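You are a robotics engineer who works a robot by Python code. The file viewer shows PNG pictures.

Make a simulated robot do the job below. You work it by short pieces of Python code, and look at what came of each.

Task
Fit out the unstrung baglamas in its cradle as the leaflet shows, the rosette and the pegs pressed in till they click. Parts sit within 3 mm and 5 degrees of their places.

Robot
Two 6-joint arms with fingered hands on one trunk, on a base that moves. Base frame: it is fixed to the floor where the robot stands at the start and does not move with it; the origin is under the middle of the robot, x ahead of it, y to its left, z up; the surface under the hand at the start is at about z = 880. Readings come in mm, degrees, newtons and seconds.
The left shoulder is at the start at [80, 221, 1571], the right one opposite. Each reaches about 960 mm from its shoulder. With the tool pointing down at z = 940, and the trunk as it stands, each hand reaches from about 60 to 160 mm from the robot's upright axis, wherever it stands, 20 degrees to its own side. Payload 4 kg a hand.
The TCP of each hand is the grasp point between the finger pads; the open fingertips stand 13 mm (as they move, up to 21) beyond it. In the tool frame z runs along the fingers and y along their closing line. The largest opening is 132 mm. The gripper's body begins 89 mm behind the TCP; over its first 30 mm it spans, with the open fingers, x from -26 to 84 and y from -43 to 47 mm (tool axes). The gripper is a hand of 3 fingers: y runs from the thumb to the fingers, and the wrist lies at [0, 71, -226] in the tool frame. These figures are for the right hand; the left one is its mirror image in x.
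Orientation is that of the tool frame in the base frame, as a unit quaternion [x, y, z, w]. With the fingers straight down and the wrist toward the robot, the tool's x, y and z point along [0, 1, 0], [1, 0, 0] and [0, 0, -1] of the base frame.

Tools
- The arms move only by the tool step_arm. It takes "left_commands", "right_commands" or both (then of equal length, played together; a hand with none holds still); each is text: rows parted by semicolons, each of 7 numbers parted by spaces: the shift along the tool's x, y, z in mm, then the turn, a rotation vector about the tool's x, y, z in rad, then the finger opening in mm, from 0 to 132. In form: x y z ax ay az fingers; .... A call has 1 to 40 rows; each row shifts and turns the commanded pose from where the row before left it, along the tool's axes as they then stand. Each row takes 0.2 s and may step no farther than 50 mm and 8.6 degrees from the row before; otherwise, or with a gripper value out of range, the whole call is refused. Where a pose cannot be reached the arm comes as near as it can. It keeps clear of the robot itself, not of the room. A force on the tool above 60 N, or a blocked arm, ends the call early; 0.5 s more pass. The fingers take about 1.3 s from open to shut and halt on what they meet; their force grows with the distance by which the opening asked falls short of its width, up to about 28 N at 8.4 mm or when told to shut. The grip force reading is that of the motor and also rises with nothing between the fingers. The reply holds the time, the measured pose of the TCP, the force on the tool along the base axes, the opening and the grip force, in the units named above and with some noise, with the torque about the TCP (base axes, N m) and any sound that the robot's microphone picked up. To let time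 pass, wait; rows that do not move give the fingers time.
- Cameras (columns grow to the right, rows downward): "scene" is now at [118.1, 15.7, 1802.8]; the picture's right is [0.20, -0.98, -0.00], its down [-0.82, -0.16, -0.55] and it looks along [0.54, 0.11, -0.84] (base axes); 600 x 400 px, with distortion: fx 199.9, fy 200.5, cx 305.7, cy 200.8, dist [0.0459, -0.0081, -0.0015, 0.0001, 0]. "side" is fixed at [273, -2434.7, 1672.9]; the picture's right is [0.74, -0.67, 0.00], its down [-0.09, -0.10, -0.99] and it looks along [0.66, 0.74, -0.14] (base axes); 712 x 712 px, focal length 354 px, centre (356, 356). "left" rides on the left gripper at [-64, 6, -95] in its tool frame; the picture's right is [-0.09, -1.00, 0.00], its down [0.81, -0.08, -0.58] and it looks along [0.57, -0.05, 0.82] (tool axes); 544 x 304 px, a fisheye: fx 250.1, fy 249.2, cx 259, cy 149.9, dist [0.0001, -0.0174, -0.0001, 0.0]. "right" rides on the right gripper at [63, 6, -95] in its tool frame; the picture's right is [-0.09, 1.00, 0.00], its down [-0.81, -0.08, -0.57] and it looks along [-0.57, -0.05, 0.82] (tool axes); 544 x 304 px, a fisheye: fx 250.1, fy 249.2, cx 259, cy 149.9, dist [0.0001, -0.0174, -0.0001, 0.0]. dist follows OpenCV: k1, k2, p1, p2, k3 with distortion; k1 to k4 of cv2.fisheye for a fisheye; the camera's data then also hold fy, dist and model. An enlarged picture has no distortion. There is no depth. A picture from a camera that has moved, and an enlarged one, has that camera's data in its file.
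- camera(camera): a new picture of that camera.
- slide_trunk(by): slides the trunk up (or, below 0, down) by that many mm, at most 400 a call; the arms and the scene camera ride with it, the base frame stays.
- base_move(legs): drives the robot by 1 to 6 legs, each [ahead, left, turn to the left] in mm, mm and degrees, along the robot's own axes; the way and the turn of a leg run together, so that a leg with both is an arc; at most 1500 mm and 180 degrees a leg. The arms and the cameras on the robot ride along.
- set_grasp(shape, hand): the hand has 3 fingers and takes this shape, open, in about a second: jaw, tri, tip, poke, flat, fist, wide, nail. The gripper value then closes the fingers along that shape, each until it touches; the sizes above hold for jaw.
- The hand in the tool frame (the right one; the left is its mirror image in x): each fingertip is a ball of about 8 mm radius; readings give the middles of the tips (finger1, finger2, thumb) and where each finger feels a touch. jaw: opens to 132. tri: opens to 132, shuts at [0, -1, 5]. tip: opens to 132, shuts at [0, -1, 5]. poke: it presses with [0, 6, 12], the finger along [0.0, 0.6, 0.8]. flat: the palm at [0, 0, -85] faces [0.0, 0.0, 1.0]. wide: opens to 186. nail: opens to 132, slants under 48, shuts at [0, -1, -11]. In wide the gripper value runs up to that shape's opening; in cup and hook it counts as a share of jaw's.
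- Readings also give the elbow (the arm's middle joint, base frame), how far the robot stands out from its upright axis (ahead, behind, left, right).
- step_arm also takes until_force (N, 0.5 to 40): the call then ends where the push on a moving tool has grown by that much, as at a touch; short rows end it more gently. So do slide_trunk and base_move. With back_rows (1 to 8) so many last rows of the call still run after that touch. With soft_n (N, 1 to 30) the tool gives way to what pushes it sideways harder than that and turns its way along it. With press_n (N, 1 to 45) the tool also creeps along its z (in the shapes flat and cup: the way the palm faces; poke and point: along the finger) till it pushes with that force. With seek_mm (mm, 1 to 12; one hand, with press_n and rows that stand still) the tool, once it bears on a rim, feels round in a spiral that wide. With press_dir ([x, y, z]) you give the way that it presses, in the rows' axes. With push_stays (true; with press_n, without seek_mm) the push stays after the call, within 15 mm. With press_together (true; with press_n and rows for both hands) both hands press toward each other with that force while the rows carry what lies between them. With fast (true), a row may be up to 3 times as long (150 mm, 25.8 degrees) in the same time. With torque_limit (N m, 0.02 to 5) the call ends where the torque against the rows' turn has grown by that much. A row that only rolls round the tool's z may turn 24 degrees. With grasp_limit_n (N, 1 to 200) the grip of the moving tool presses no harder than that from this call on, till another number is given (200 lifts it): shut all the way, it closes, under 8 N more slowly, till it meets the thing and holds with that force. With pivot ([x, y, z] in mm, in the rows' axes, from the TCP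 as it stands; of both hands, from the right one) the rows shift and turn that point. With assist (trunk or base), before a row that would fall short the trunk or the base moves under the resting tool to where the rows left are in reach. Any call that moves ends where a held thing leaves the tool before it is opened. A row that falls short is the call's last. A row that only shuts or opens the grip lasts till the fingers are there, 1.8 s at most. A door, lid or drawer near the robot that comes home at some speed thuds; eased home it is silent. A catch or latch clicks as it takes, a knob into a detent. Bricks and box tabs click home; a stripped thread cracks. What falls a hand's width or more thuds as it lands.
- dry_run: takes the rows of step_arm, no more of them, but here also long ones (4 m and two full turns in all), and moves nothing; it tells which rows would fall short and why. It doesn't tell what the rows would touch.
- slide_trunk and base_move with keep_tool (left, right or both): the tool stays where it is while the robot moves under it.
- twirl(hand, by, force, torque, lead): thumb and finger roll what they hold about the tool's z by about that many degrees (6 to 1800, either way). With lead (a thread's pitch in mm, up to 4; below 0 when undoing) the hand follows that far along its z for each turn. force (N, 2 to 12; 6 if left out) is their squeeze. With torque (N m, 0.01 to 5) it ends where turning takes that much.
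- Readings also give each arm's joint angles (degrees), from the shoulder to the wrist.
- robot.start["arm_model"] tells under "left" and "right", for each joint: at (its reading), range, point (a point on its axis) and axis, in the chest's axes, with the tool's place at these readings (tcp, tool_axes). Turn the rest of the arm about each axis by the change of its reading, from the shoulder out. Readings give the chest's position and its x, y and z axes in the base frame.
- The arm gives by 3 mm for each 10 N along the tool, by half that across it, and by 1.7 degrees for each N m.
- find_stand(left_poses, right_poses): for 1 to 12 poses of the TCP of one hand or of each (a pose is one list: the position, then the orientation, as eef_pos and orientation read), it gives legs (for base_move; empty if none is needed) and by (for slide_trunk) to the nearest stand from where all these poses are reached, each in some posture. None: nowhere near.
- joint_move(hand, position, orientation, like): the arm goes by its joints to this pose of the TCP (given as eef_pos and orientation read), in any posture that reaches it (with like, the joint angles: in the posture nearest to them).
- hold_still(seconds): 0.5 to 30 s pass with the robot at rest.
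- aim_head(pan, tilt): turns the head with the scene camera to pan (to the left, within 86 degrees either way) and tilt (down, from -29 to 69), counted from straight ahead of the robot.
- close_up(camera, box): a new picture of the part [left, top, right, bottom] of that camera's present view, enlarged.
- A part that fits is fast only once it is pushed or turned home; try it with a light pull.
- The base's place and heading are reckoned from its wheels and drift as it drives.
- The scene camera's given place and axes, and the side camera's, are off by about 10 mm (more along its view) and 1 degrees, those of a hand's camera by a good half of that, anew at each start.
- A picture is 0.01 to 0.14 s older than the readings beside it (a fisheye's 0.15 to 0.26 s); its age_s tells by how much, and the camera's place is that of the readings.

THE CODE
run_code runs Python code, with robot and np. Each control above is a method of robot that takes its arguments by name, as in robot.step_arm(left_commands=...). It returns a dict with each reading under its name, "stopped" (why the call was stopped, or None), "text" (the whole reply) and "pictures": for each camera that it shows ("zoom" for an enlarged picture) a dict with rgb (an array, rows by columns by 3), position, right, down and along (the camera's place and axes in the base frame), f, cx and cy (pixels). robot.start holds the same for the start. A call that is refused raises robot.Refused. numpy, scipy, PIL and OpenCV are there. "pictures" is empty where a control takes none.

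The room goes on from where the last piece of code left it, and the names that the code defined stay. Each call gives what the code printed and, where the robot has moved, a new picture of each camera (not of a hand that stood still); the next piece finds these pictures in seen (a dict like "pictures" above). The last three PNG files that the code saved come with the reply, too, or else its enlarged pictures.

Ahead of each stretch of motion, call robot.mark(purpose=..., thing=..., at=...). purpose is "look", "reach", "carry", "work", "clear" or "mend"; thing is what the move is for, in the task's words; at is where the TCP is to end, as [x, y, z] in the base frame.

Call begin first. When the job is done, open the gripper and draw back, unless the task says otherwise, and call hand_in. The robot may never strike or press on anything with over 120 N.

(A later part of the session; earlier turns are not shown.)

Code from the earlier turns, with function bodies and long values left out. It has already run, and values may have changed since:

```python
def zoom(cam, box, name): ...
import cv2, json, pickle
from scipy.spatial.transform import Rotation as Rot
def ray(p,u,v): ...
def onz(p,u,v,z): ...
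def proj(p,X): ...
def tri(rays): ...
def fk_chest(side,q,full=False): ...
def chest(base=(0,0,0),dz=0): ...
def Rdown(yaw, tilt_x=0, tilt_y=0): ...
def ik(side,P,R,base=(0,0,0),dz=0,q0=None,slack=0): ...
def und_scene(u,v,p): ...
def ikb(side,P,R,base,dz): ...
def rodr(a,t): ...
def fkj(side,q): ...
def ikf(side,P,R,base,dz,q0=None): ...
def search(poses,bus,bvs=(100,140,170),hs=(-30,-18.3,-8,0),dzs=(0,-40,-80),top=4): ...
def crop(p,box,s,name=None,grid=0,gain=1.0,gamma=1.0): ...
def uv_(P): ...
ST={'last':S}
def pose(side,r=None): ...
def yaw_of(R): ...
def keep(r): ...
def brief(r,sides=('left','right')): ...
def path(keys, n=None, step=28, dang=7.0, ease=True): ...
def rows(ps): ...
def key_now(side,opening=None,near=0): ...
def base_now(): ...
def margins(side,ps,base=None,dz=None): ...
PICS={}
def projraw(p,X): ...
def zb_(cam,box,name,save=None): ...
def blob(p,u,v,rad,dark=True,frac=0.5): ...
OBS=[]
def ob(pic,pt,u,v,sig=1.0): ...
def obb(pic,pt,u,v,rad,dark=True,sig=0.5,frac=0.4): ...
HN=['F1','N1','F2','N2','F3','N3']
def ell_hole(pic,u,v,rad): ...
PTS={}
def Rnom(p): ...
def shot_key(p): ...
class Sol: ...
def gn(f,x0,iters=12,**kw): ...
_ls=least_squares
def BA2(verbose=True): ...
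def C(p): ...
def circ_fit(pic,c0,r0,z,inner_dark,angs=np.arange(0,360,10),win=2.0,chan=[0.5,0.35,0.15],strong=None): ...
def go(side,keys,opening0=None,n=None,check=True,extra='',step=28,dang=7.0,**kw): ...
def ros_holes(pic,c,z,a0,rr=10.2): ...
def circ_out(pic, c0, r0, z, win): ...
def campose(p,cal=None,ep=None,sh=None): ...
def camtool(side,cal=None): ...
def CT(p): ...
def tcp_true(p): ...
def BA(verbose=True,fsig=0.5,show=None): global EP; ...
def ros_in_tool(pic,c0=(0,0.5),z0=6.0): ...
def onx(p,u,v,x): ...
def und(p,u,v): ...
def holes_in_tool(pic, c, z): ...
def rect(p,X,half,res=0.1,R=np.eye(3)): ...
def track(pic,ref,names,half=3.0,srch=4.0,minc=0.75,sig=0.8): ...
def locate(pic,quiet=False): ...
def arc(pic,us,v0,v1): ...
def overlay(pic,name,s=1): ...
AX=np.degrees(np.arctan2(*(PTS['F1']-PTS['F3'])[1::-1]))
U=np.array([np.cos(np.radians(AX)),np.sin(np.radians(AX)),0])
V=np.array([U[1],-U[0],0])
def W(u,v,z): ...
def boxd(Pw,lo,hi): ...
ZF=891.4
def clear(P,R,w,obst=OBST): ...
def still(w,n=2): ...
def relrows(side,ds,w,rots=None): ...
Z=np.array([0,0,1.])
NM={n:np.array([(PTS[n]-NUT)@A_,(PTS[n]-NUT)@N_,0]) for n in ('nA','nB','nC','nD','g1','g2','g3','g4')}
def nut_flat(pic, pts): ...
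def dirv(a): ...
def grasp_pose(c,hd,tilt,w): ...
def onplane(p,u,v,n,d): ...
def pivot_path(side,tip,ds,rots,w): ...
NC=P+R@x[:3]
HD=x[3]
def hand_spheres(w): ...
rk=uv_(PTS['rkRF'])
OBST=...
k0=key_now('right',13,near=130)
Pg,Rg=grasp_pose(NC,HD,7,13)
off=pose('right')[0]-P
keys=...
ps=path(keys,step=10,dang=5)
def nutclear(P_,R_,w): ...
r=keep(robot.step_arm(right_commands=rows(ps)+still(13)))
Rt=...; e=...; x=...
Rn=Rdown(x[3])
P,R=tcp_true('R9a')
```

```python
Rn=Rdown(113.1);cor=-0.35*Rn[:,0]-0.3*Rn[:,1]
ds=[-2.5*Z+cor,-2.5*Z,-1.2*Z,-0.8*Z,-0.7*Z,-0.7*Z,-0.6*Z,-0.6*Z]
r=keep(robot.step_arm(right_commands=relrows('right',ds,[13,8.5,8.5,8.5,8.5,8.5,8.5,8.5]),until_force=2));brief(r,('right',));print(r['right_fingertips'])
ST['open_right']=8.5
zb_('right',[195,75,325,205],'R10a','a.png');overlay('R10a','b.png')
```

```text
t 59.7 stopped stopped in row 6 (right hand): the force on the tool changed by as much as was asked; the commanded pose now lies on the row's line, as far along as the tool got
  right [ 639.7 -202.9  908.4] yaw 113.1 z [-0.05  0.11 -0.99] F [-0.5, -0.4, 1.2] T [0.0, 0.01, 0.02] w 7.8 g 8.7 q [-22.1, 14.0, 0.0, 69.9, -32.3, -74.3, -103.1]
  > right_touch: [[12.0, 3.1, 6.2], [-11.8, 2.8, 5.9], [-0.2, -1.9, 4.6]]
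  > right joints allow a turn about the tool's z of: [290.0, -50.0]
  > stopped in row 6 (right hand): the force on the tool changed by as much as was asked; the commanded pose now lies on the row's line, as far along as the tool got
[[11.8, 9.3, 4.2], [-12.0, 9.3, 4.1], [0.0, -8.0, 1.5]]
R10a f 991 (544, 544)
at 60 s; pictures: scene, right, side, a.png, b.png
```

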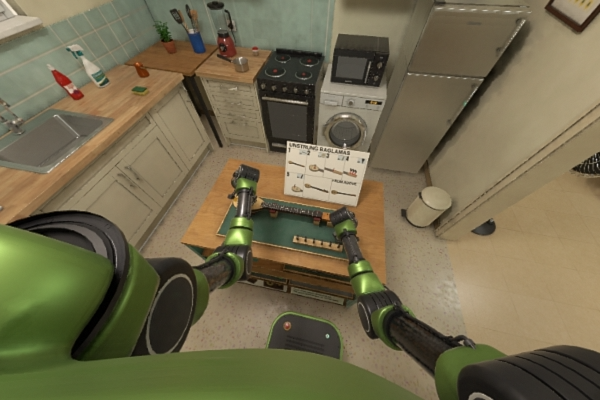

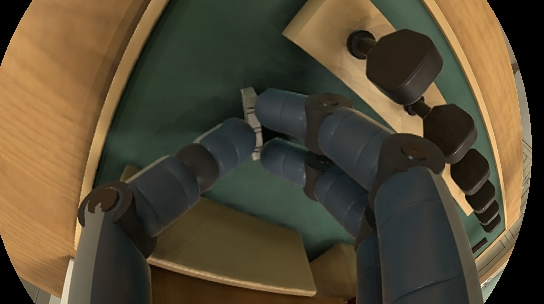

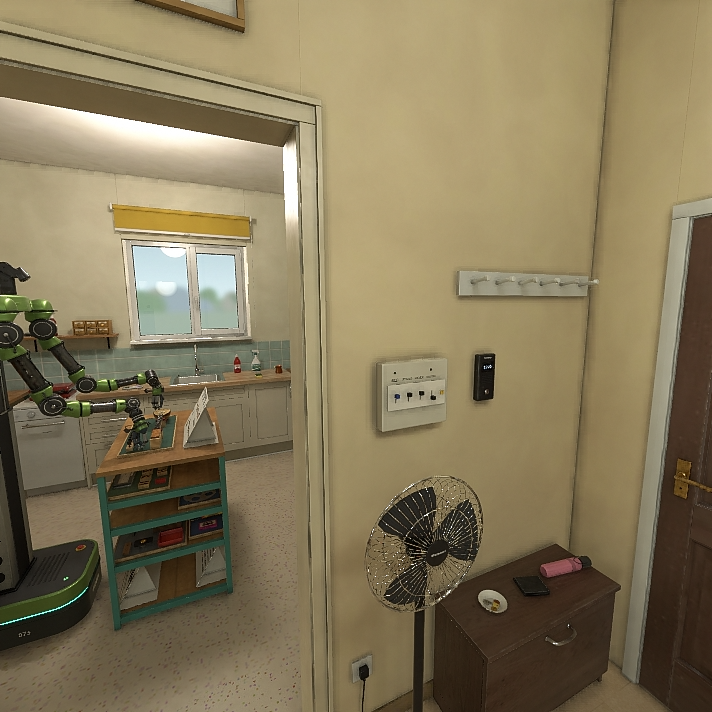

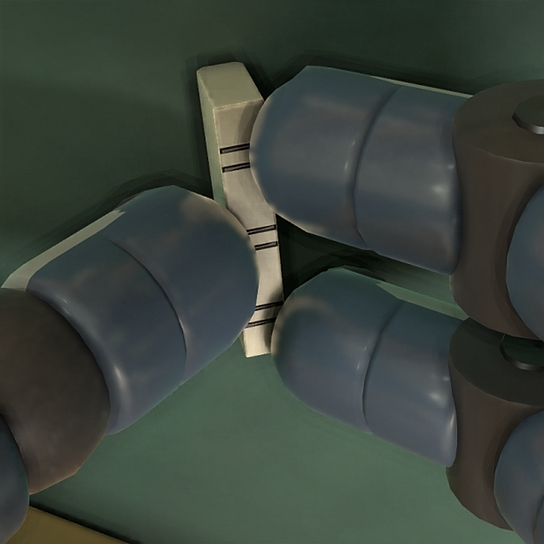

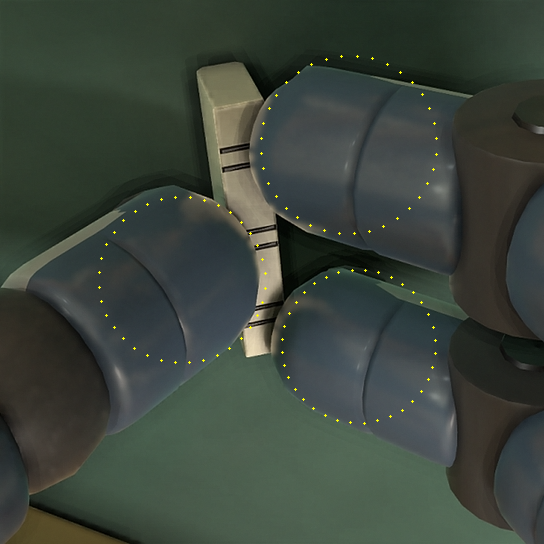

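```python
def nut_pose(pic,pts,x0=None):
    # full pose of the nut in the tool frame from top-face and end-face points
    p=CT(pic)
    M=dict(NM);M['nCb']=NM['nC']+[0,0,10];M['nDb']=NM['nD']+[0,0,10];M['nBb']=NM['nB']+[0,0,10]
    def f(x):
        Rn=Rot.from_rotvec(x[3:],degrees=True).as_matrix()
        return np.r_[np.concatenate([proj(p,x[:3]+Rn@M[k])-uv for k,uv in pts.items()]),x[4]/2.0]
    s=_ls(f,[0,0,6,7,0,0] if x0 is None else x0);return s.x,np.abs(s.fun).max()
_=crop(PICS['R10a'],(170,50,320,370),3,'b.png',grid=20,gamma=0.8)
r=keep(robot.step_arm(right_commands="0 0 0 0 0 0 8.5; 0 0 0 0 0 0 8.5; 0 0 0 0 0 0 8.5",grasp_limit_n=5));brief(r,('right',));print(r['right_fingertips'])
zb_('right',[195,75,325,205],'R11a','a.png');overlay('R11a','c.png')
```

```text
t 60.7 stopped None
  right [ 639.1 -202.   908.9] yaw 113.1 z [-0.05  0.11 -0.99] F [0.7, 0.2, 1.2] T [0.0, 0.0, -0.02] w 7.8 g 0.7 q [-22.1, 13.9, 0.0, 70.0, -32.3, -74.3, -103.0]
  > left_mean force: [0.11, -0.04, -0.03]
  > right_mean force: [-0.12, -0.2, 1.67]
  > right_touch: [-, -, [-0.3, -1.6, 5.1]]
  > right joints allow a turn about the tool's z of: [290.0, -50.0]
[[11.4, 10.9, 6.0], [-11.9, 10.1, 5.2], [-0.8, -10.7, 2.5]]
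R11a f 991 (544, 544)
at 61 s; pictures: scene, side, b.png, a.png, c.png
```

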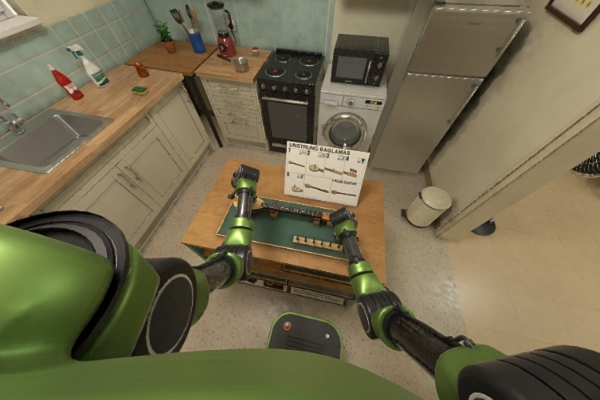

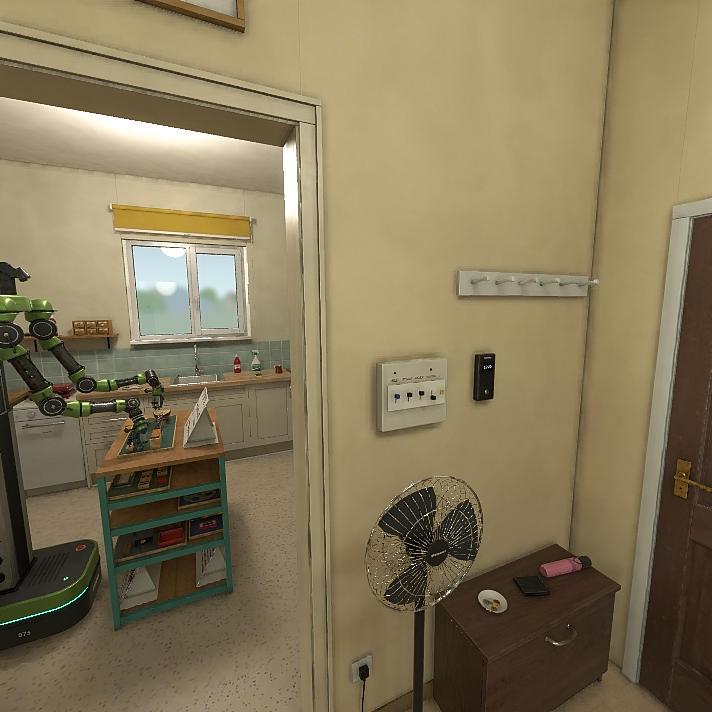

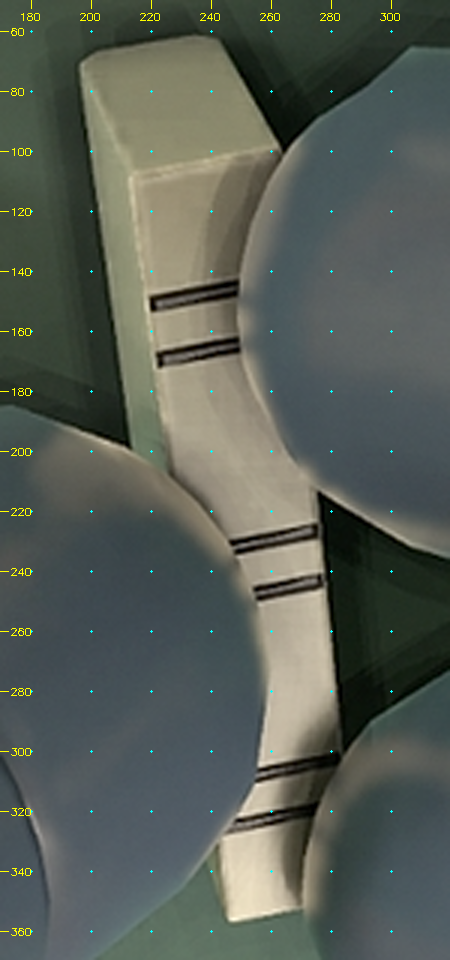

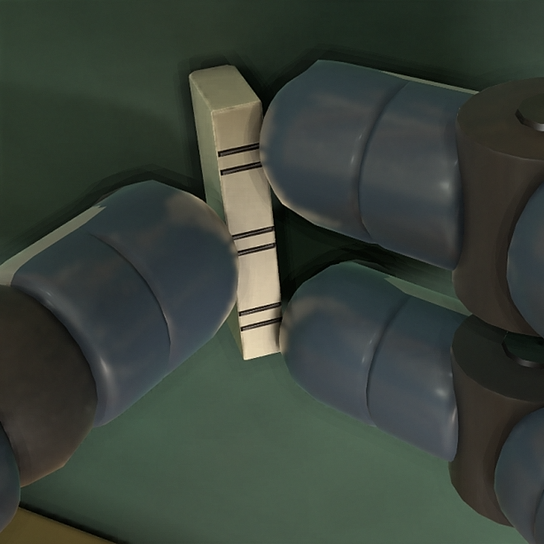

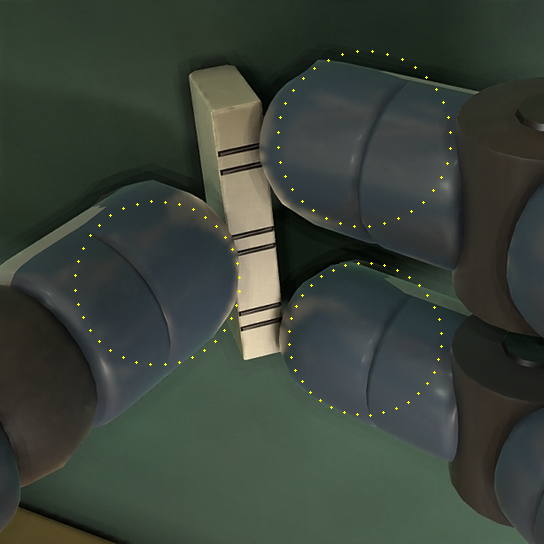

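```python
_=crop(PICS['R11a'],(170,50,320,370),3,'b.png',grid=20,gamma=0.8)
print('R9a',nut_pose('R9a',dict(g1=(229,132),g2=(231.5,150),g3=(238.5,212),g4=(241,228),g5=(248,285),g6=(250,300),nB=(232.5,331.5),nA=(273.5,327.5),nC=(198,94),nD=(248.5,88.5),nCb=(193.5,57),nDb=(238,52))))
print('R10a',nut_pose('R10a',dict(nC=(213,108.5),nD=(263.5,98.5),nCb=(195,70),nDb=(241,60),nB=(245.5,357))))
print('R11a',nut_pose('R11a',dict(nC=(211.5,112),nD=(261,101),nCb=(188,74),nDb=(234,64),nB=(244.5,361),nA=(283,353),g5=(260.5,310),g6=(262,325),g3=(254,232.5),g4=(256,249))))
```

```text
R9a (array([-0.13, -2.43, 12.77,  6.43,  0.41,  0.02]), np.float64(2.0075988105767237))
R10a (array([ 1.06, -0.71,  6.58, 13.12,  1.04,  0.04]), np.float64(1.2725330227740983))
R11a (array([ 0.96, -0.85,  6.1 , 16.85,  0.26,  0.33]), np.float64(3.199199406508285))
at 61 s; pictures: b.png
```

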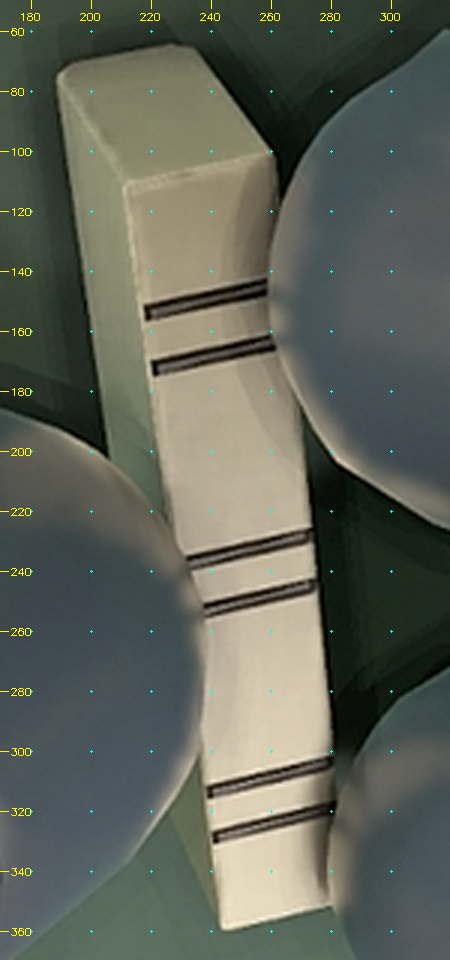

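```python
robot.mark(purpose="mend",thing="nut: let it stand up and grip it lower",at=[639.0,-202.6,906.8])
ds=[0*Z,0*Z,0*Z,-0.6*Z+0.5*Rn[:,0],-0.5*Z,0*Z,0*Z]
r=keep(robot.step_arm(right_commands=relrows('right',ds,14)));brief(r,('right',));print(r['right_fingertips'])
ST['open_right']=14
zb_('right',[195,75,325,205],'R12a','a.png');overlay('R12a','b.png')
```

```text
t 63.0 stopped None
  right [ 639.  -202.3  909.2] yaw 113.1 z [-0.05  0.11 -0.99] F [-0.7, 0.7, 3.7] T [-0.03, 0.03, 0.0] w 13.6 g 0.0 q [-22.1, 13.9, 0.0, 69.9, -32.4, -74.2, -103.0]
  > left_mean force: [-0.03, -0.12, 0.35]
  > right_mean force: [-0.78, 1.02, 4.0]
  > right_touch: [-, -, [0.0, -17.5, 15.2]]
  > right joints allow a turn about the tool's z of: [290.0, -50.0]
[[12.2, 15.0, 5.3], [-11.9, 15.4, 5.0], [0.2, -14.6, 4.6]]
R12a f 991 (544, 544)
at 63 s; pictures: scene, right, side, a.png, b.png
```

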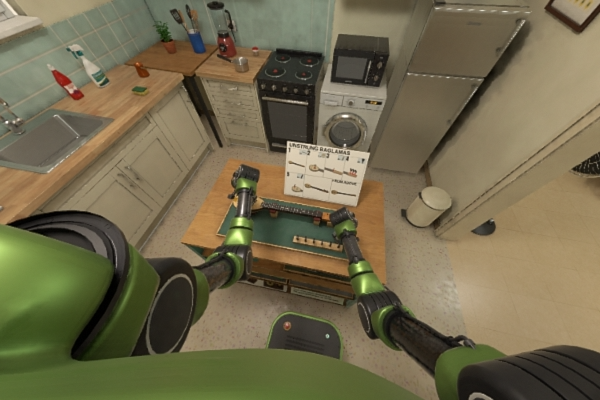

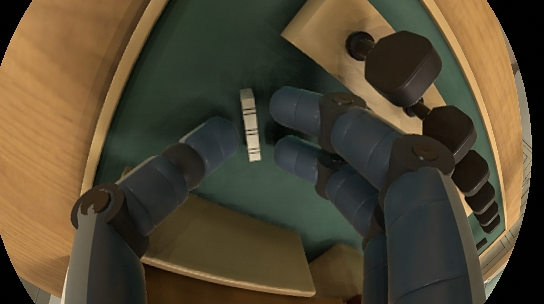

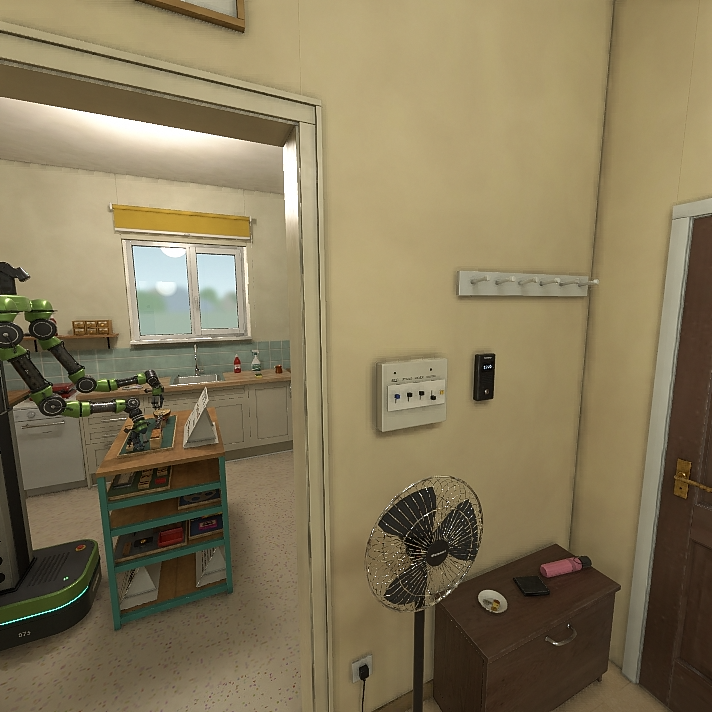

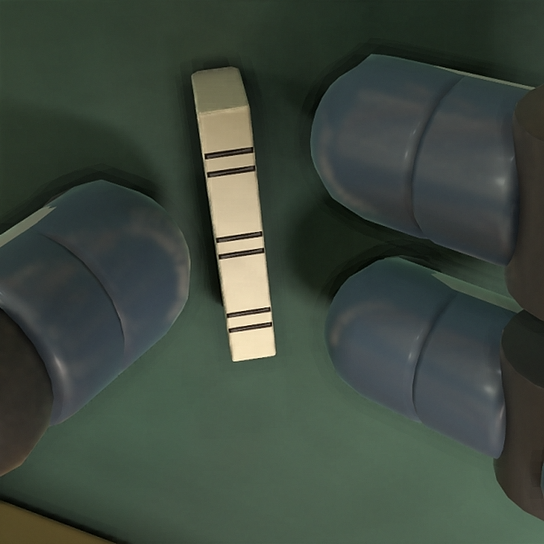

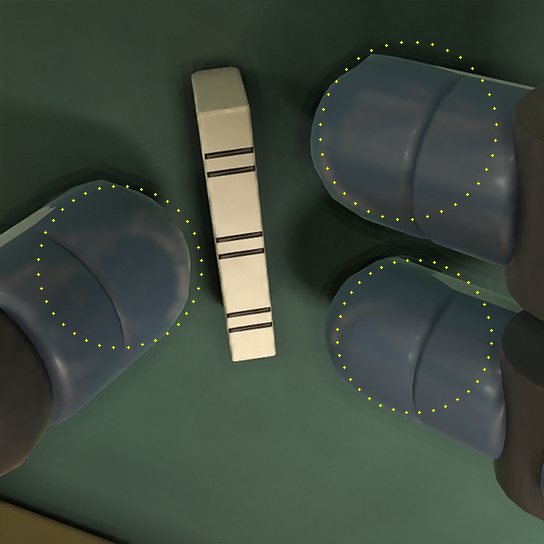

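```python
print('R12a',nut_pose('R12a',dict(g1=(228.5,153),g2=(231.5,172),g3=(239.5,237),g4=(241.5,253.5),g5=(248.5,312.5),g6=(250.5,328),nB=(233,361),nA=(275.5,356.5),nC=(196.5,112.5),nD=(249.5,105),nCb=(191.5,72),nDb=(239,66))))
r=keep(robot.step_arm(right_commands="0 0 0 0 0 0 0; 0 0 0 0 0 0 0; 0 0 0 0 0 0 0; 0 0 0 0 0 0 0",grasp_limit_n=4.5));brief(r,('right',));print(r['right_fingertips'])
ST['open_right']=0
zb_('right',[195,75,325,205],'R13a','a.png');overlay('R13a','c.png');_=crop(PICS['R13a'],(170,50,320,390),3,'b.png',grid=20,gamma=0.8)
```

```text
R12a (array([ 0.98, -2.13,  5.69,  6.35,  0.35,  0.09]), np.float64(1.8428608366888284))
t 64.6 stopped None
  right [ 638.4 -202.3  908.2] yaw 113.1 z [-0.05  0.11 -0.99] F [1.0, 0.7, 1.3] T [-0.03, -0.06, -0.01] w 1.8 g 4.1 q [-22.0, 13.9, 0.0, 69.9, -32.4, -74.1, -103.0]
  > left_mean force: [0.13, -0.02, 0.02]
  > right_mean force: [0.24, -0.55, 2.47]
  > right_touch: [[11.6, 0.7, 5.8], [-11.7, 1.8, 4.9], [-0.2, -5.5, 6.0]]
  > right joints allow a turn about the tool's z of: [290.0, -50.0]
[[12.4, 7.3, 5.3], [-11.6, 8.0, 5.5], [-0.4, -10.1, 4.2]]
R13a f 991 (544, 544)
at 65 s; pictures: scene, right, side, a.png, c.png, b.png
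```

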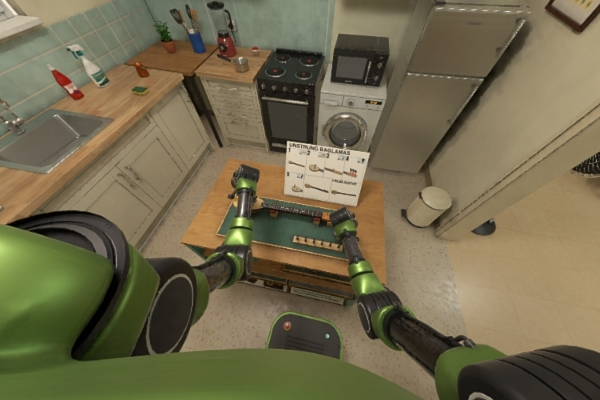

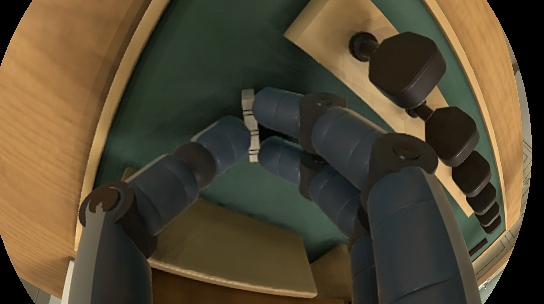

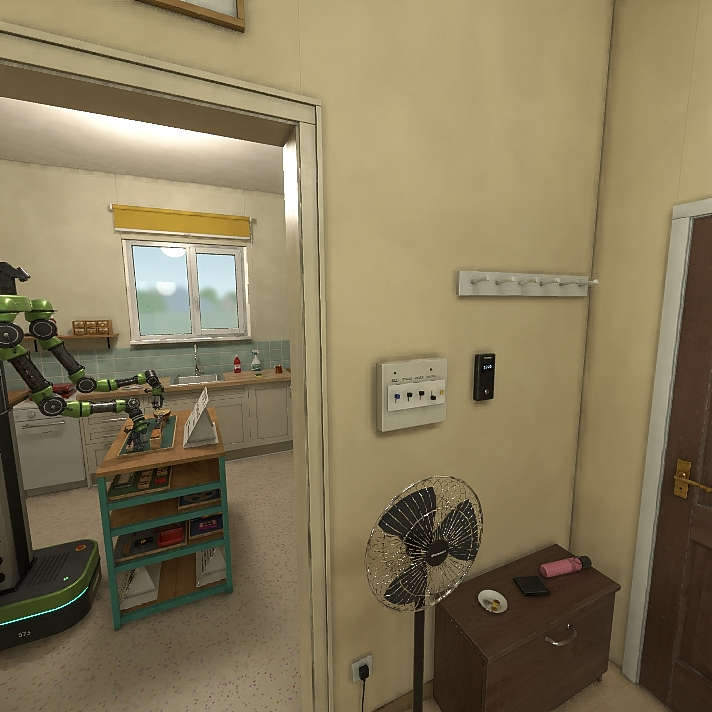

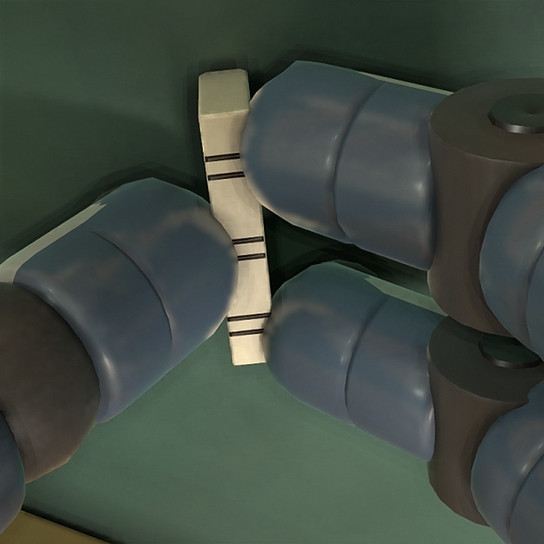

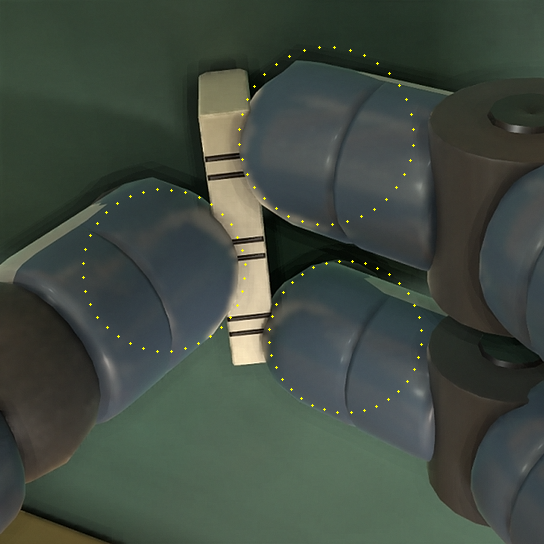

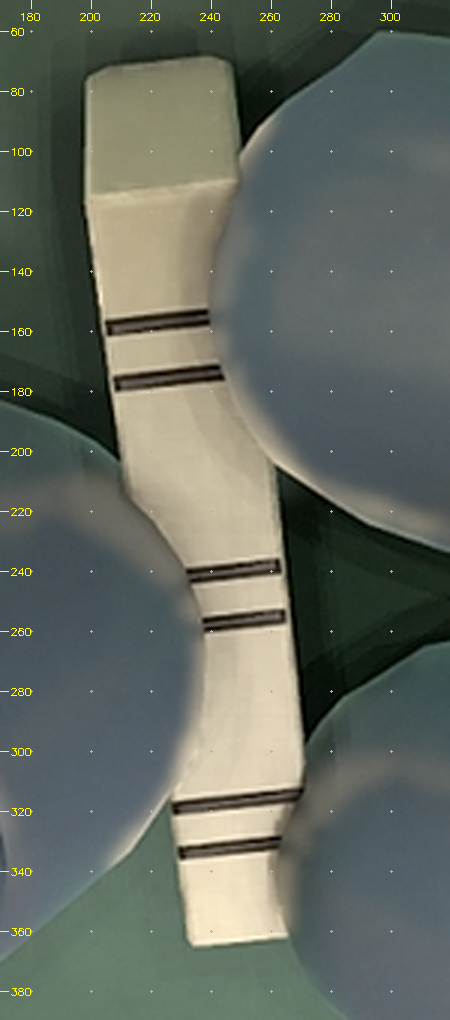

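```python
NP13=dict(nC=(197.5,116),nD=(250,109),nCb=(197.5,73),nDb=(246,67),nB=(232,365),g5=(248.5,316.5),g6=(250.5,332),g3=(241,240.7),g4=(242.7,256.6))
print('R13a',nut_pose('R13a',NP13))
robot.mark(purpose="carry",thing="nut",at=[744,-121,975])
r=keep(robot.step_arm(right_commands=relrows('right',[1.5*Z,2*Z,0*Z,0*Z,0*Z],0)));brief(r,('right',));print(r['right_fingertips'])
zb_('right',[195,75,325,205],'R14a','a.png')
def shift_patch(a,b,uv,h=9,s=14):
    A_=PICS[a]['rgb'].astype(np.float32).mean(2);B_=PICS[b]['rgb'].astype(np.float32).mean(2);u,v=int(round(uv[0])),int(round(uv[1]))
    T=cv2.resize(A_[v-h:v+h+1,u-h:u+h+1],None,fx=4,fy=4,interpolation=cv2.INTER_CUBIC);I=cv2.resize(B_[v-h-s:v+h+s+1,u-h-s:u+h+s+1],None,fx=4,fy=4,interpolation=cv2.INTER_CUBIC)
    _,c,_,l=cv2.minMaxLoc(cv2.matchTemplate(I,T,cv2.TM_CCOEFF_NORMED));return np.array(l)/4-s,round(c,2)
for uv in [(198,116),(205,168),(198,74),(246,68),(232,363),(264,248),(228,325)]: print(uv,shift_patch('R13a','R14a',uv))
```

```text
R13a (array([ 1.19, -2.03,  4.53,  3.02,  0.87,  0.27]), np.float64(1.985061351580839))
t 65.7 stopped None
  right [ 638.  -202.2  910.5] yaw 113.1 z [-0.05  0.11 -0.99] F [-0.3, -0.1, 0.2] T [0.01, -0.01, 0.04] w 1.5 g 4.0 q [-22.0, 13.7, 0.0, 70.8, -32.2, -74.7, -103.4]
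  > left_mean force: [-0.63, -0.16, 0.19]
  > right_mean force: [-0.17, 0.06, -0.05]
  > right_touch: [[12.0, 1.4, 4.3], [-12.1, 1.2, 5.2], [0.1, -5.1, 4.1]]
  > right joints allow a turn about the tool's z of: [290.0, -50.0]
[[12.4, 7.3, 5.3], [-11.6, 8.0, 5.5], [-0.4, -10.1, 4.2]]
R14a f 991 (544, 544)
(198, 116) (array([-0.25, -0.5 ]), 0.99)
(205, 168) (array([-0.25, -1.  ]), 0.99)
(198, 74) (array([ 0., -1.]), 0.99)
(246, 68) (array([ 0.25, -0.75]), 0.98)
(232, 363) (array([ 0., -1.]), 0.99)
(264, 248) (array([ 0., -1.]), 0.99)
(228, 325) (array([ 0.  , -1.25]), 0.99)
at 66 s; pictures: scene, right, side, a.png
```

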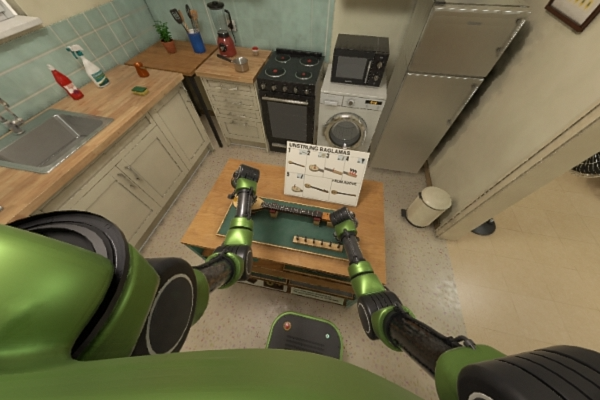

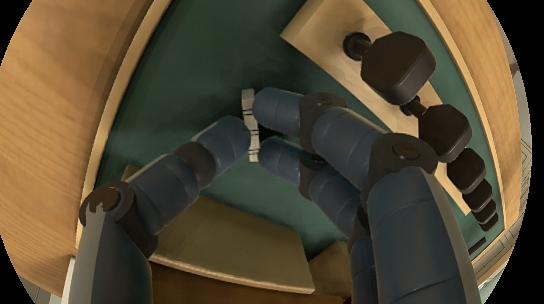

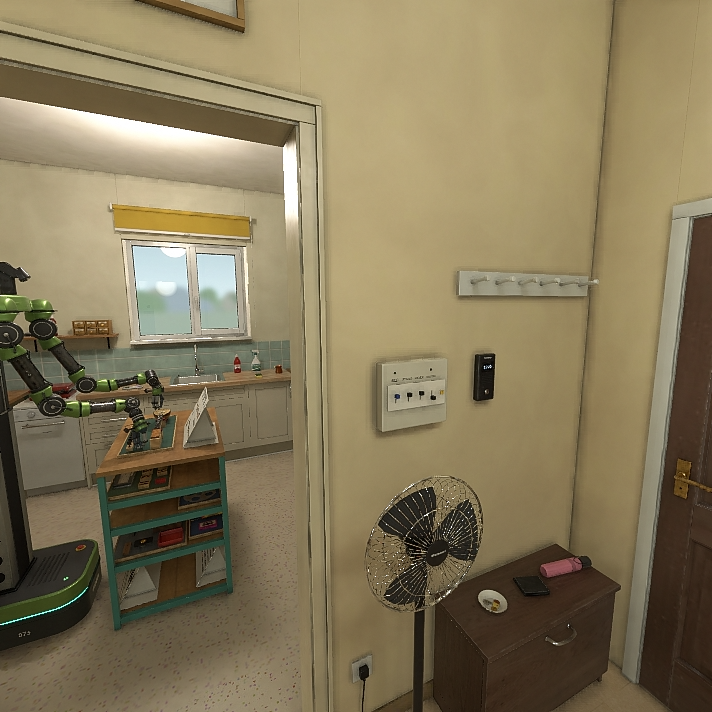

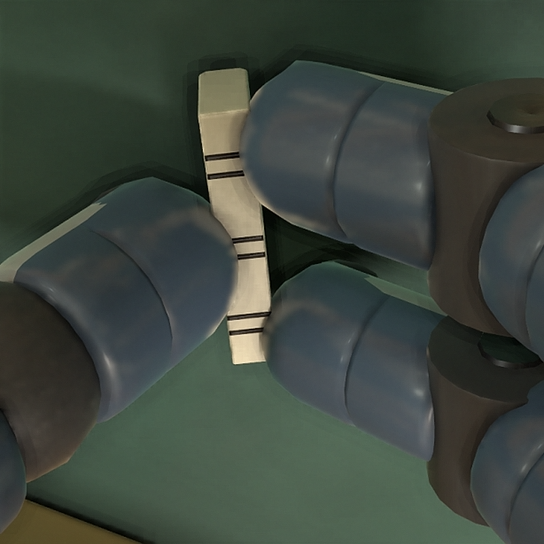

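```python
def slot():
    fb=(uv_(PTS['fbF'])+uv_(PTS['fbN']))/2;hd=(uv_(PTS['hFF'])+uv_(PTS['hFN']))/2
    return fb,hd
fb,hd=slot();print(fb,hd)
NB=np.array([1.2,-2.03,4.7])+Rot.from_rotvec([3,0.5,0.27],degrees=True).apply([0,0,10])
YS=AX+0.27;RS=Rdown(YS,-9,0)
tgt=W((fb[0]+hd[0])/2-0.5,(fb[1]+hd[1])/2,fb[2]+8)-RS@NB;print(tgt)
P0=pose('right')[0]
keys=[(P0+[0,0,40],112,-7,0,0),(P0+[14,12,78],105,-7.5,0,0),((P0+tgt)/2*[1,1,0]+[14,8,996],86,-8.5,0,0),(tgt,YS,-9,0,0)]
ps=path([key_now('right',0,near=100)]+keys,step=16,dang=5);print(margins('right',ps));print([min(min(v) for v in clear(P_,R_,2,OBST).values()) for P_,R_,_ in ps])
r=go('right',keys,step=16,dang=5,extra=still(0))
zb_('right',[185,55,335,215],'R15a','a.png');zb_('right',[110,20,430,290],'R15b','b.png')
```

```text
[117.13 746.85 963.59] [111.46 746.89 961.05]
[ 746.97 -121.57  986.5 ]
(array([40., 39., 38., 36., 35., 33., 30., 27., 25., 23., 21., 20., 18., 18., 17., 17., 18., 19., 20.]), array([-28.,  42.,   0.,  39., -27., -95., -62.]))
[5.8, 7.3, 9.2, 11.6, 15.8, 21.0, 29.3, 39.3, 39.1, 35.3, 29.5, 24.8, 22.2, 20.7, 19.7, 17.9, 15.7, 13.3, 11.1]
t 70.6 stopped None
  right [ 747.3 -121.9  988.4] yaw 72.1 z [ 0.05  0.15 -0.99] F [0.2, -0.5, 0.8] T [0.05, 0.02, 0.02] w 0.0 g 4.5 q [-28.1, 40.5, 0.0, 41.2, -27.2, -96.2, -61.9]
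  > left_mean force: [-0.02, -0.08, -0.05]
  > right_mean force: [-0.01, 0.06, -0.18]
  > right_touch: [[11.8, 1.1, 5.9], [-11.6, 0.7, 5.3], [0.6, -4.6, 4.9]]
  > right joints allow a turn about the tool's z of: [20.0, -100.0]
  rows 18 min margin 17.0 err [ 0.33 -0.33  1.9 ] tips [[12.5, 6.8, 5.7], [-12.6, 6.7, 5.3], [-0.3, -10.2, 5.5]]
R15a f 788 (544, 544)
R15b f 310 (544, 544)
at 71 s; pictures: scene, right, side, a.png, b.png
```

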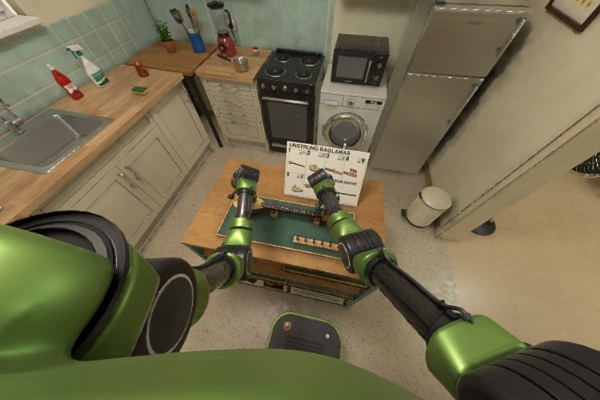

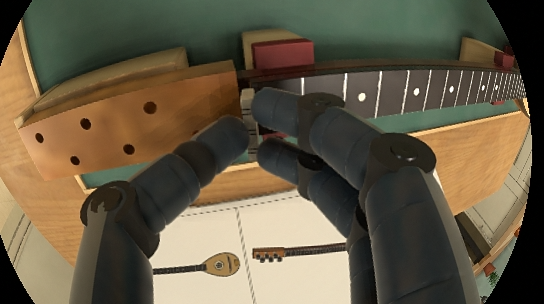

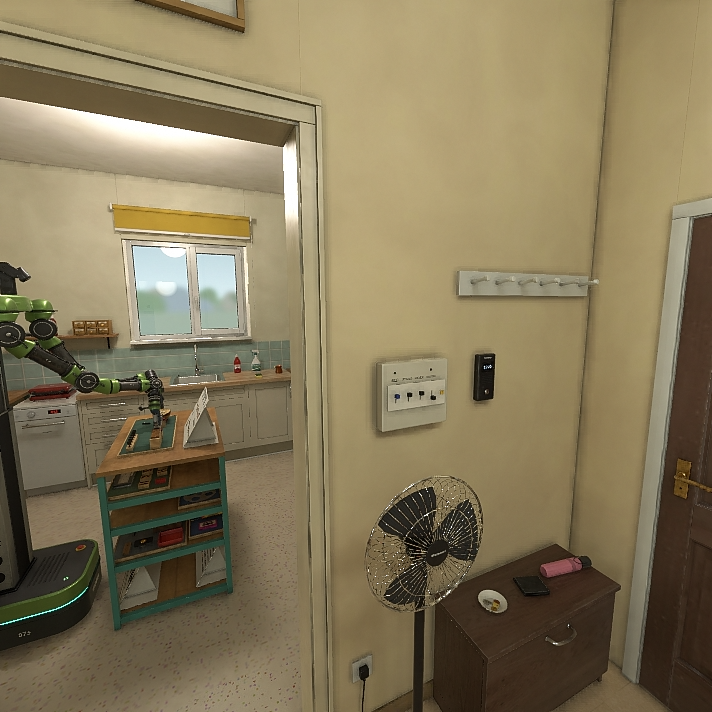

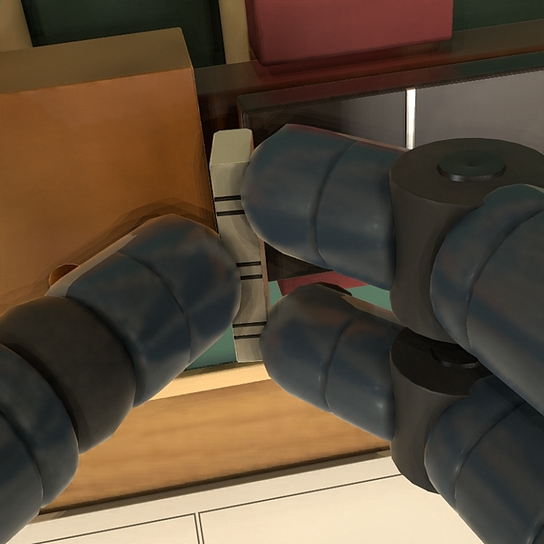

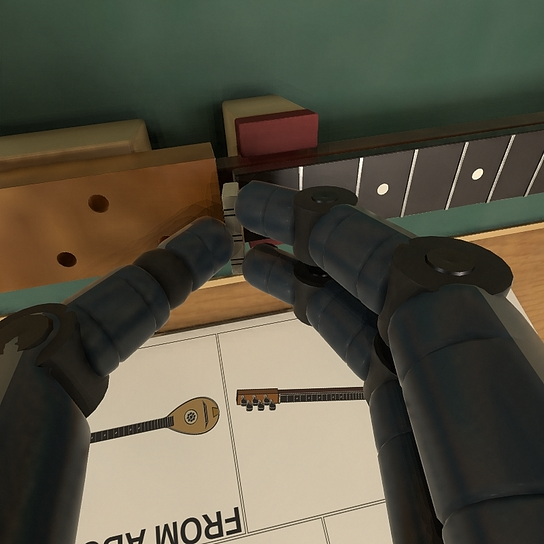

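```python
zb_('right',[195,75,325,205],'R15c')
zb_('right',[215,45,300,130],'R15d')
zb_('right',[25,85,175,185],'R15e','c.png')
_=crop(PICS['R15c'],(170,50,320,390),3,'a.png',grid=20,gamma=0.7)
_=crop(PICS['R15d'],(80,60,400,400),3,'b.png',grid=20,gamma=0.55)
print({n:proj(C('R15e'),PTS[n]).round(1).tolist() for n in HN+['hEN','hEF']},{n:proj(C('R15d'),PTS[n]).round(1).tolist() for n in ['hFN','fbN']})
```

```text
R15c f 991 (544, 544)
R15d f 1458 (544, 544)
R15e f 490 (544, 544)
{'F1': [595.2, 292.9], 'N1': [489.0, 231.5], 'F2': [438.4, 318.5], 'N2': [310.2, 258.6], 'F3': [273.7, 345.6], 'N3': [119.0, 286.7], 'hEN': [-11.9, 258.4], 'hEF': [141.0, 402.2]} {'hFN': [154.1, 193.2], 'fbN': [239.0, 269.2]}
at 71 s; pictures: c.png, a.png, b.png
```

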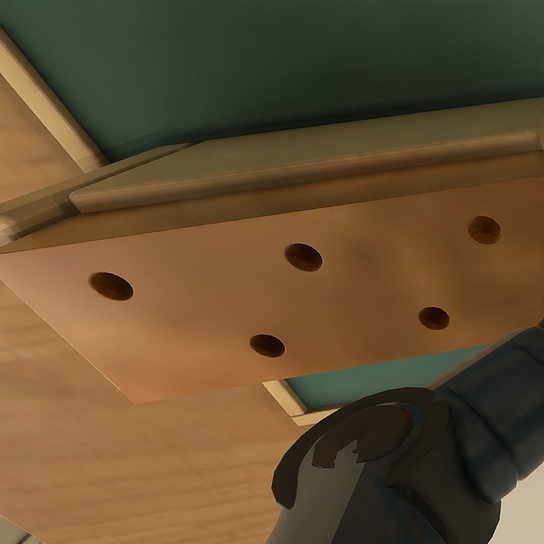

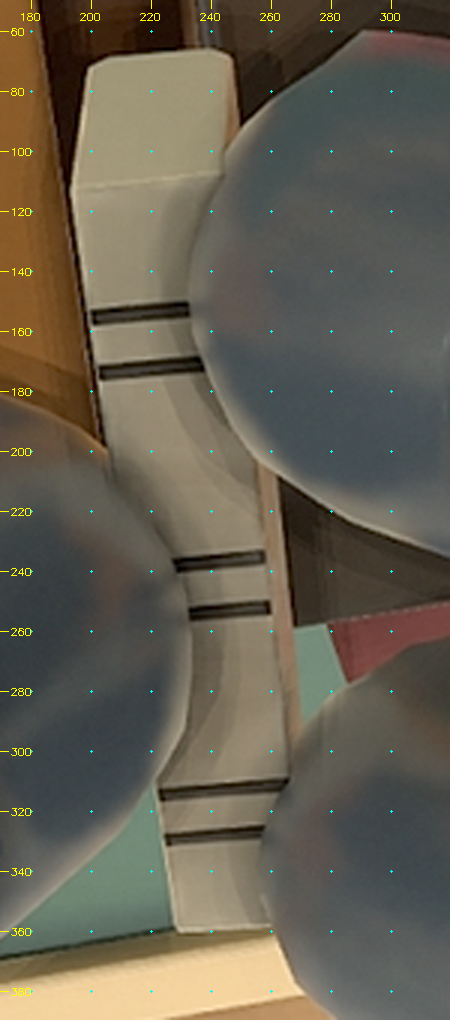

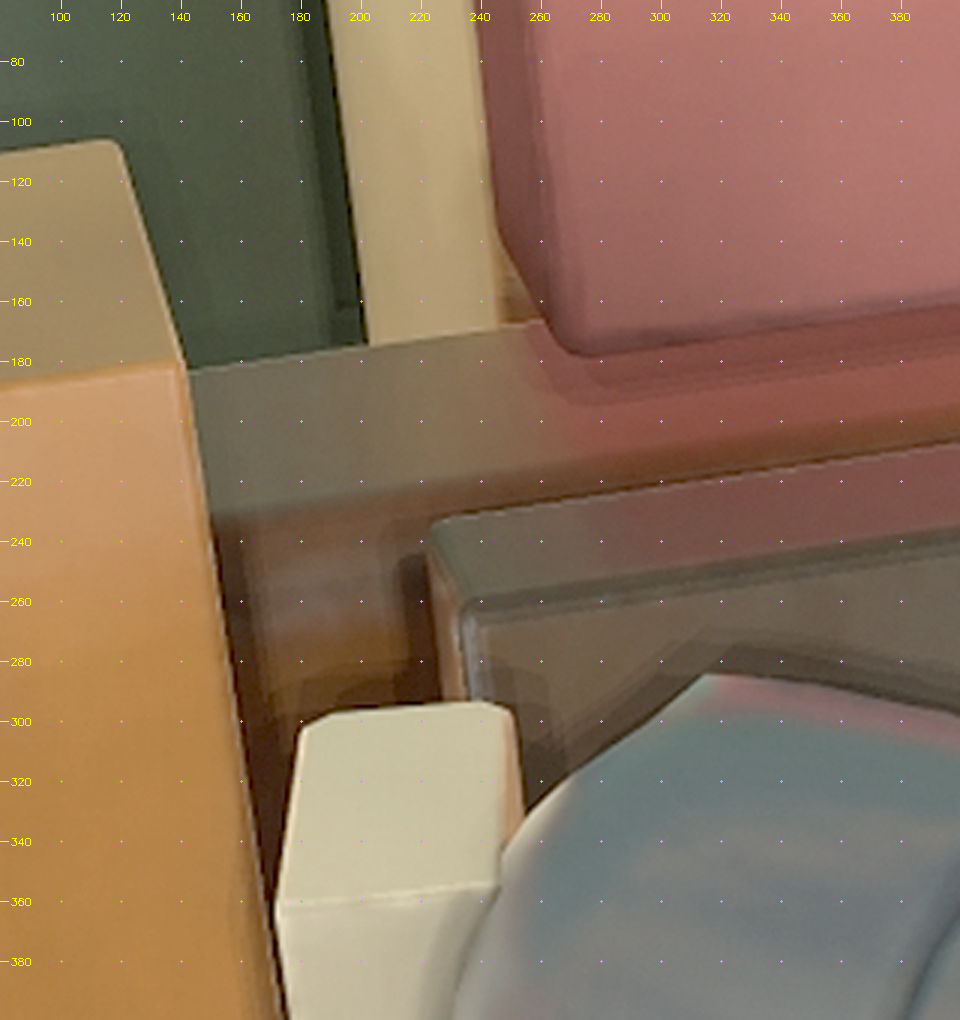

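```python
for n,uv in zip(['N1','F2','N2','F3','N3'],[(484,230),(434,318),(304,257),(267,346),(111,286)]): obb('R15e',n,*uv,30,sig=0.7)
ob('R15e','hEF',135,404,1.5);ob('R15d','hFN',141,180,1.2);ob('R15d','fbN',233,263,1.5)
obb('R15b','dot1',383,189,10,False);obb('R15b','dot2',477,174,10,False)
BA(verbose=False,show=['hFN','hFF','fbN','fbF']+HN)
NP15=dict(nC=(193.5,113),nD=(245,107),nCb=(198.5,69),nDb=(246,63.5),nB=(227,360.5),g5=(244,312.5),g6=(246,327.5),g3=(235.5,237),g4=(237.5,253))
x,e=nut_pose('R15c',NP15);print(x,e)
def nut_world(pic,x):
    P,R=tcp_true(pic);Rn=R@Rot.from_rotvec(x[3:],degrees=True).as_matrix();c=P+R@x[:3]
    print('nut lean (bottom toward fingerboard) %.1f  yaw %.2f pitch %.2f'%(np.degrees(np.arcsin(Rn[:,2]@U)),np.degrees(np.arcsin(Rn[:,0]@U)),np.degrees(np.arcsin(Rn[2,0]))))
    for nm,q in dict(top=(0,0,0),bot=(0,0,10),bot_fb_near=(15,2.5,9.3),bot_fb_far=(-15,2.5,9.3),bot_hd_near=(15,-2.5,9.3)).items(): print(' ',nm,uv_(c+Rn@np.array(q)))
    return c,Rn
c,Rn=nut_world('R15c',x);fb,hd=slot();print(fb,hd,uv_(PTS['fbN']),uv_(PTS['hFN']))
P,R=tcp_true('R15c');print('finger nails',uv_(P+R@[0,8.5,15.5]),'thumb nail',uv_(P+R@[0,-12,15.5]))
```

```text
cost 80.1 n 897 EP [-0.51 -0.42 -0.28] Rb 8.65 FS [-0.07  0.08  0.27 -0.09] [0.47 0.48 0.36 0.45]
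scene [ -2.62  -5.81 -30.5    0.76   0.15  -0.8 ] +- [3.38 4.57 5.12 0.25 0.18 0.1 ]
side [-10.71  -4.75 -26.22  -0.08   0.44   0.54] +- [6.35 4.87 6.62 0.12 0.15 0.23]
left [ 1.74  3.65 -0.58 -0.29  0.13  0.13] +- [0.33 0.42 1.01 0.17 0.13 0.09]
right [ 0.02  0.4  16.97 -0.19  0.24  0.11] +- [0.28 0.38 1.05 0.15 0.13 0.09]
hFN [ 725.65 -117.65  961.31] uv [111.21 726.67] +- [0.5  0.4  0.84]
hFF [ 763.43 -129.79  961.05] uv [111.27 766.35] +- [0.57 0.44 0.86]
fbN [ 733.39 -114.11  963.5 ] uv [116.95 732.95] +- [0.54 0.4  0.96]
fbF [ 759.69 -122.32  963.77] uv [117.23 760.49] +- [0.58 0.45 0.89]
F1 [ 746.94 -149.09  961.12] uv [ 87.83 756.59] +- [0.53 0.42 0.85]
N1 [ 722.08 -161.09  961.08] uv [ 68.77 736.63] +- [0.51 0.41 0.83]
F2 [ 735.23 -185.31  961.13] uv [ 49.77 756.59] +- [0.52 0.43 0.85]
N2 [ 710.39 -197.28  961.09] uv [ 30.74 736.64] +- [0.52 0.42 0.84]
F3 [ 723.55 -221.44  961.14] uv [ 11.8  756.59] +- [0.53 0.45 0.86]
N3 [ 698.66 -233.41  961.13] uv [ -7.24 736.58] +- [0.53 0.45 0.85]
[ 1.21 -2.51  5.24  0.24  1.31  0.51] 1.9868203209490787
nut lean (bottom toward fingerboard) 9.0  yaw 0.21 pitch 1.40
  top [112.97 747.15 981.71]
  bot [114.53 746.91 971.84]
  bot_fb_near [116.94 731.95 973.28]
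  bot_fb_far [116.83 761.94 972.55]
  bot_hd_near [112.   731.92 972.51]
[117.09 746.72 963.64] [111.24 746.51 961.18] [116.95 732.95 963.5 ] [111.21 726.67 961.31]
finger nails [125.48 748.34 973.35] thumb nail [105.24 748.37 970.07]
at 71 s; pictures: none, as the robot has not moved
```

```python
NBt=x[:3]+Rot.from_rotvec(x[3:],degrees=True).apply([0,0,10])
Rm=pose('right')[1]
rv=np.radians(5.5)*Rm[:,0]
print('lean after',np.degrees(np.arcsin((Rot.from_rotvec(rv).as_matrix()@Rn)[:,2]@U)))
ds=[-2*Z-0.2*U-0.2*V,-2*Z-0.1*U-0.2*V,-1.8*Z,-1.2*Z,-0.8*Z,-0.6*Z]
ps=pivot_path('right',NBt,ds,[rv/3]*3+[np.zeros(3)]*3,0)
r=keep(robot.step_arm(right_commands=rows(ps)+still(0),until_force=1.5));brief(r,('right',));print(r['right_fingertips'])
zb_('right',[195,75,325,205],'R16c');zb_('right',[215,45,300,130],'R16d');zb_('right',[20,85,175,195],'R16e');zb_('right',[340,65,450,135],'R16f')
_=crop(PICS['R16c'],(170,50,320,390),3,'a.png',grid=20,gamma=0.7)
_=crop(PICS['R16d'],(80,100,400,440),3,'b.png',grid=20,gamma=0.55)
def auto_blobs(pic,names,rad_mm=6,dark=True,sig=0.7):
    p=C(pic)
    for n in names:
        uv=proj(p,PTS[n]);rad=rad_mm*p['f']/((PTS[n]-p['position'])@p['along'])*1.15
        if uv.min()<rad*0.6 or uv[0]>p['rgb'].shape[1]-rad*0.6 or uv[1]>p['rgb'].shape[0]-rad*0.6: continue
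        try:
            a,b=blob(PICS[pic],uv[0],uv[1],rad,dark,0.4)
            if (a,b)!=(uv[0],uv[1]): OBS[:]=[o for o in OBS if not(o[0]==pic and o[1]==n)];ob(pic,n,a,b,sig);print(n,(np.array([a,b])-uv).round(1),end='; ')
        except Exception as e: print(n,e)
    print()
auto_blobs('R16e',['N1','F2','N2','F3','N3']);auto_blobs('R16f',['dot1','dot2'],4.5,False)
P,R=locate('R16e')
```

```text
lean after 3.4529114437508337
t 72.9 stopped stopped in row 8 (right hand): the force on the tool changed by as much as was asked; the commanded pose now lies on the row's line, as far along as the tool got
  right [ 749.2 -121.3  978.7] yaw 72.0 z [ 0.02  0.06 -1.  ] F [0.0, -0.5, 0.8] T [0.01, 0.02, 0.0] w 1.3 g 4.8 q [-30.1, 46.9, 0.0, 26.9, -31.2, -93.1, -56.6]
  > left_mean force: [-0.3, 0.3, 0.04]
  > right_mean force: [-0.27, 0.38, 0.95]
  > right_touch: [[11.7, 2.0, 7.5], [-10.5, 1.3, 6.1], [0.2, -4.3, 5.0]]
  > right joints allow a turn about the tool's z of: [0.0, -100.0]
  > stopped in row 8 (right hand): the force on the tool changed by as much as was asked; the commanded pose now lies on the row's line, as far along as the tool got
[[11.9, 7.3, 4.3], [-12.3, 7.7, 5.0], [0.7, -11.0, 3.8]]
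R16c f 991 (544, 544)
R16d f 1458 (544, 544)
R16e f 460 (544, 544)
R16f f 788 (544, 544)
N1 [-1.3  1.2]; F2 [-0.7  0. ]; N2 [0.9 0.7]; F3 [ 1.1 -0.4]; N3 [3.3 0.4]; 
dot1 [-12.9   3.1]; dot2 [-16.1   3.6]; 
shot [ 1.01 -0.07 -1.42  0.   -0.01 -0.05] max res 1.6 tcp [ 748.54 -120.17  979.42] reading [749.2, -121.3, 978.7]
at 73 s; pictures: scene, right, side, a.png, b.png
```

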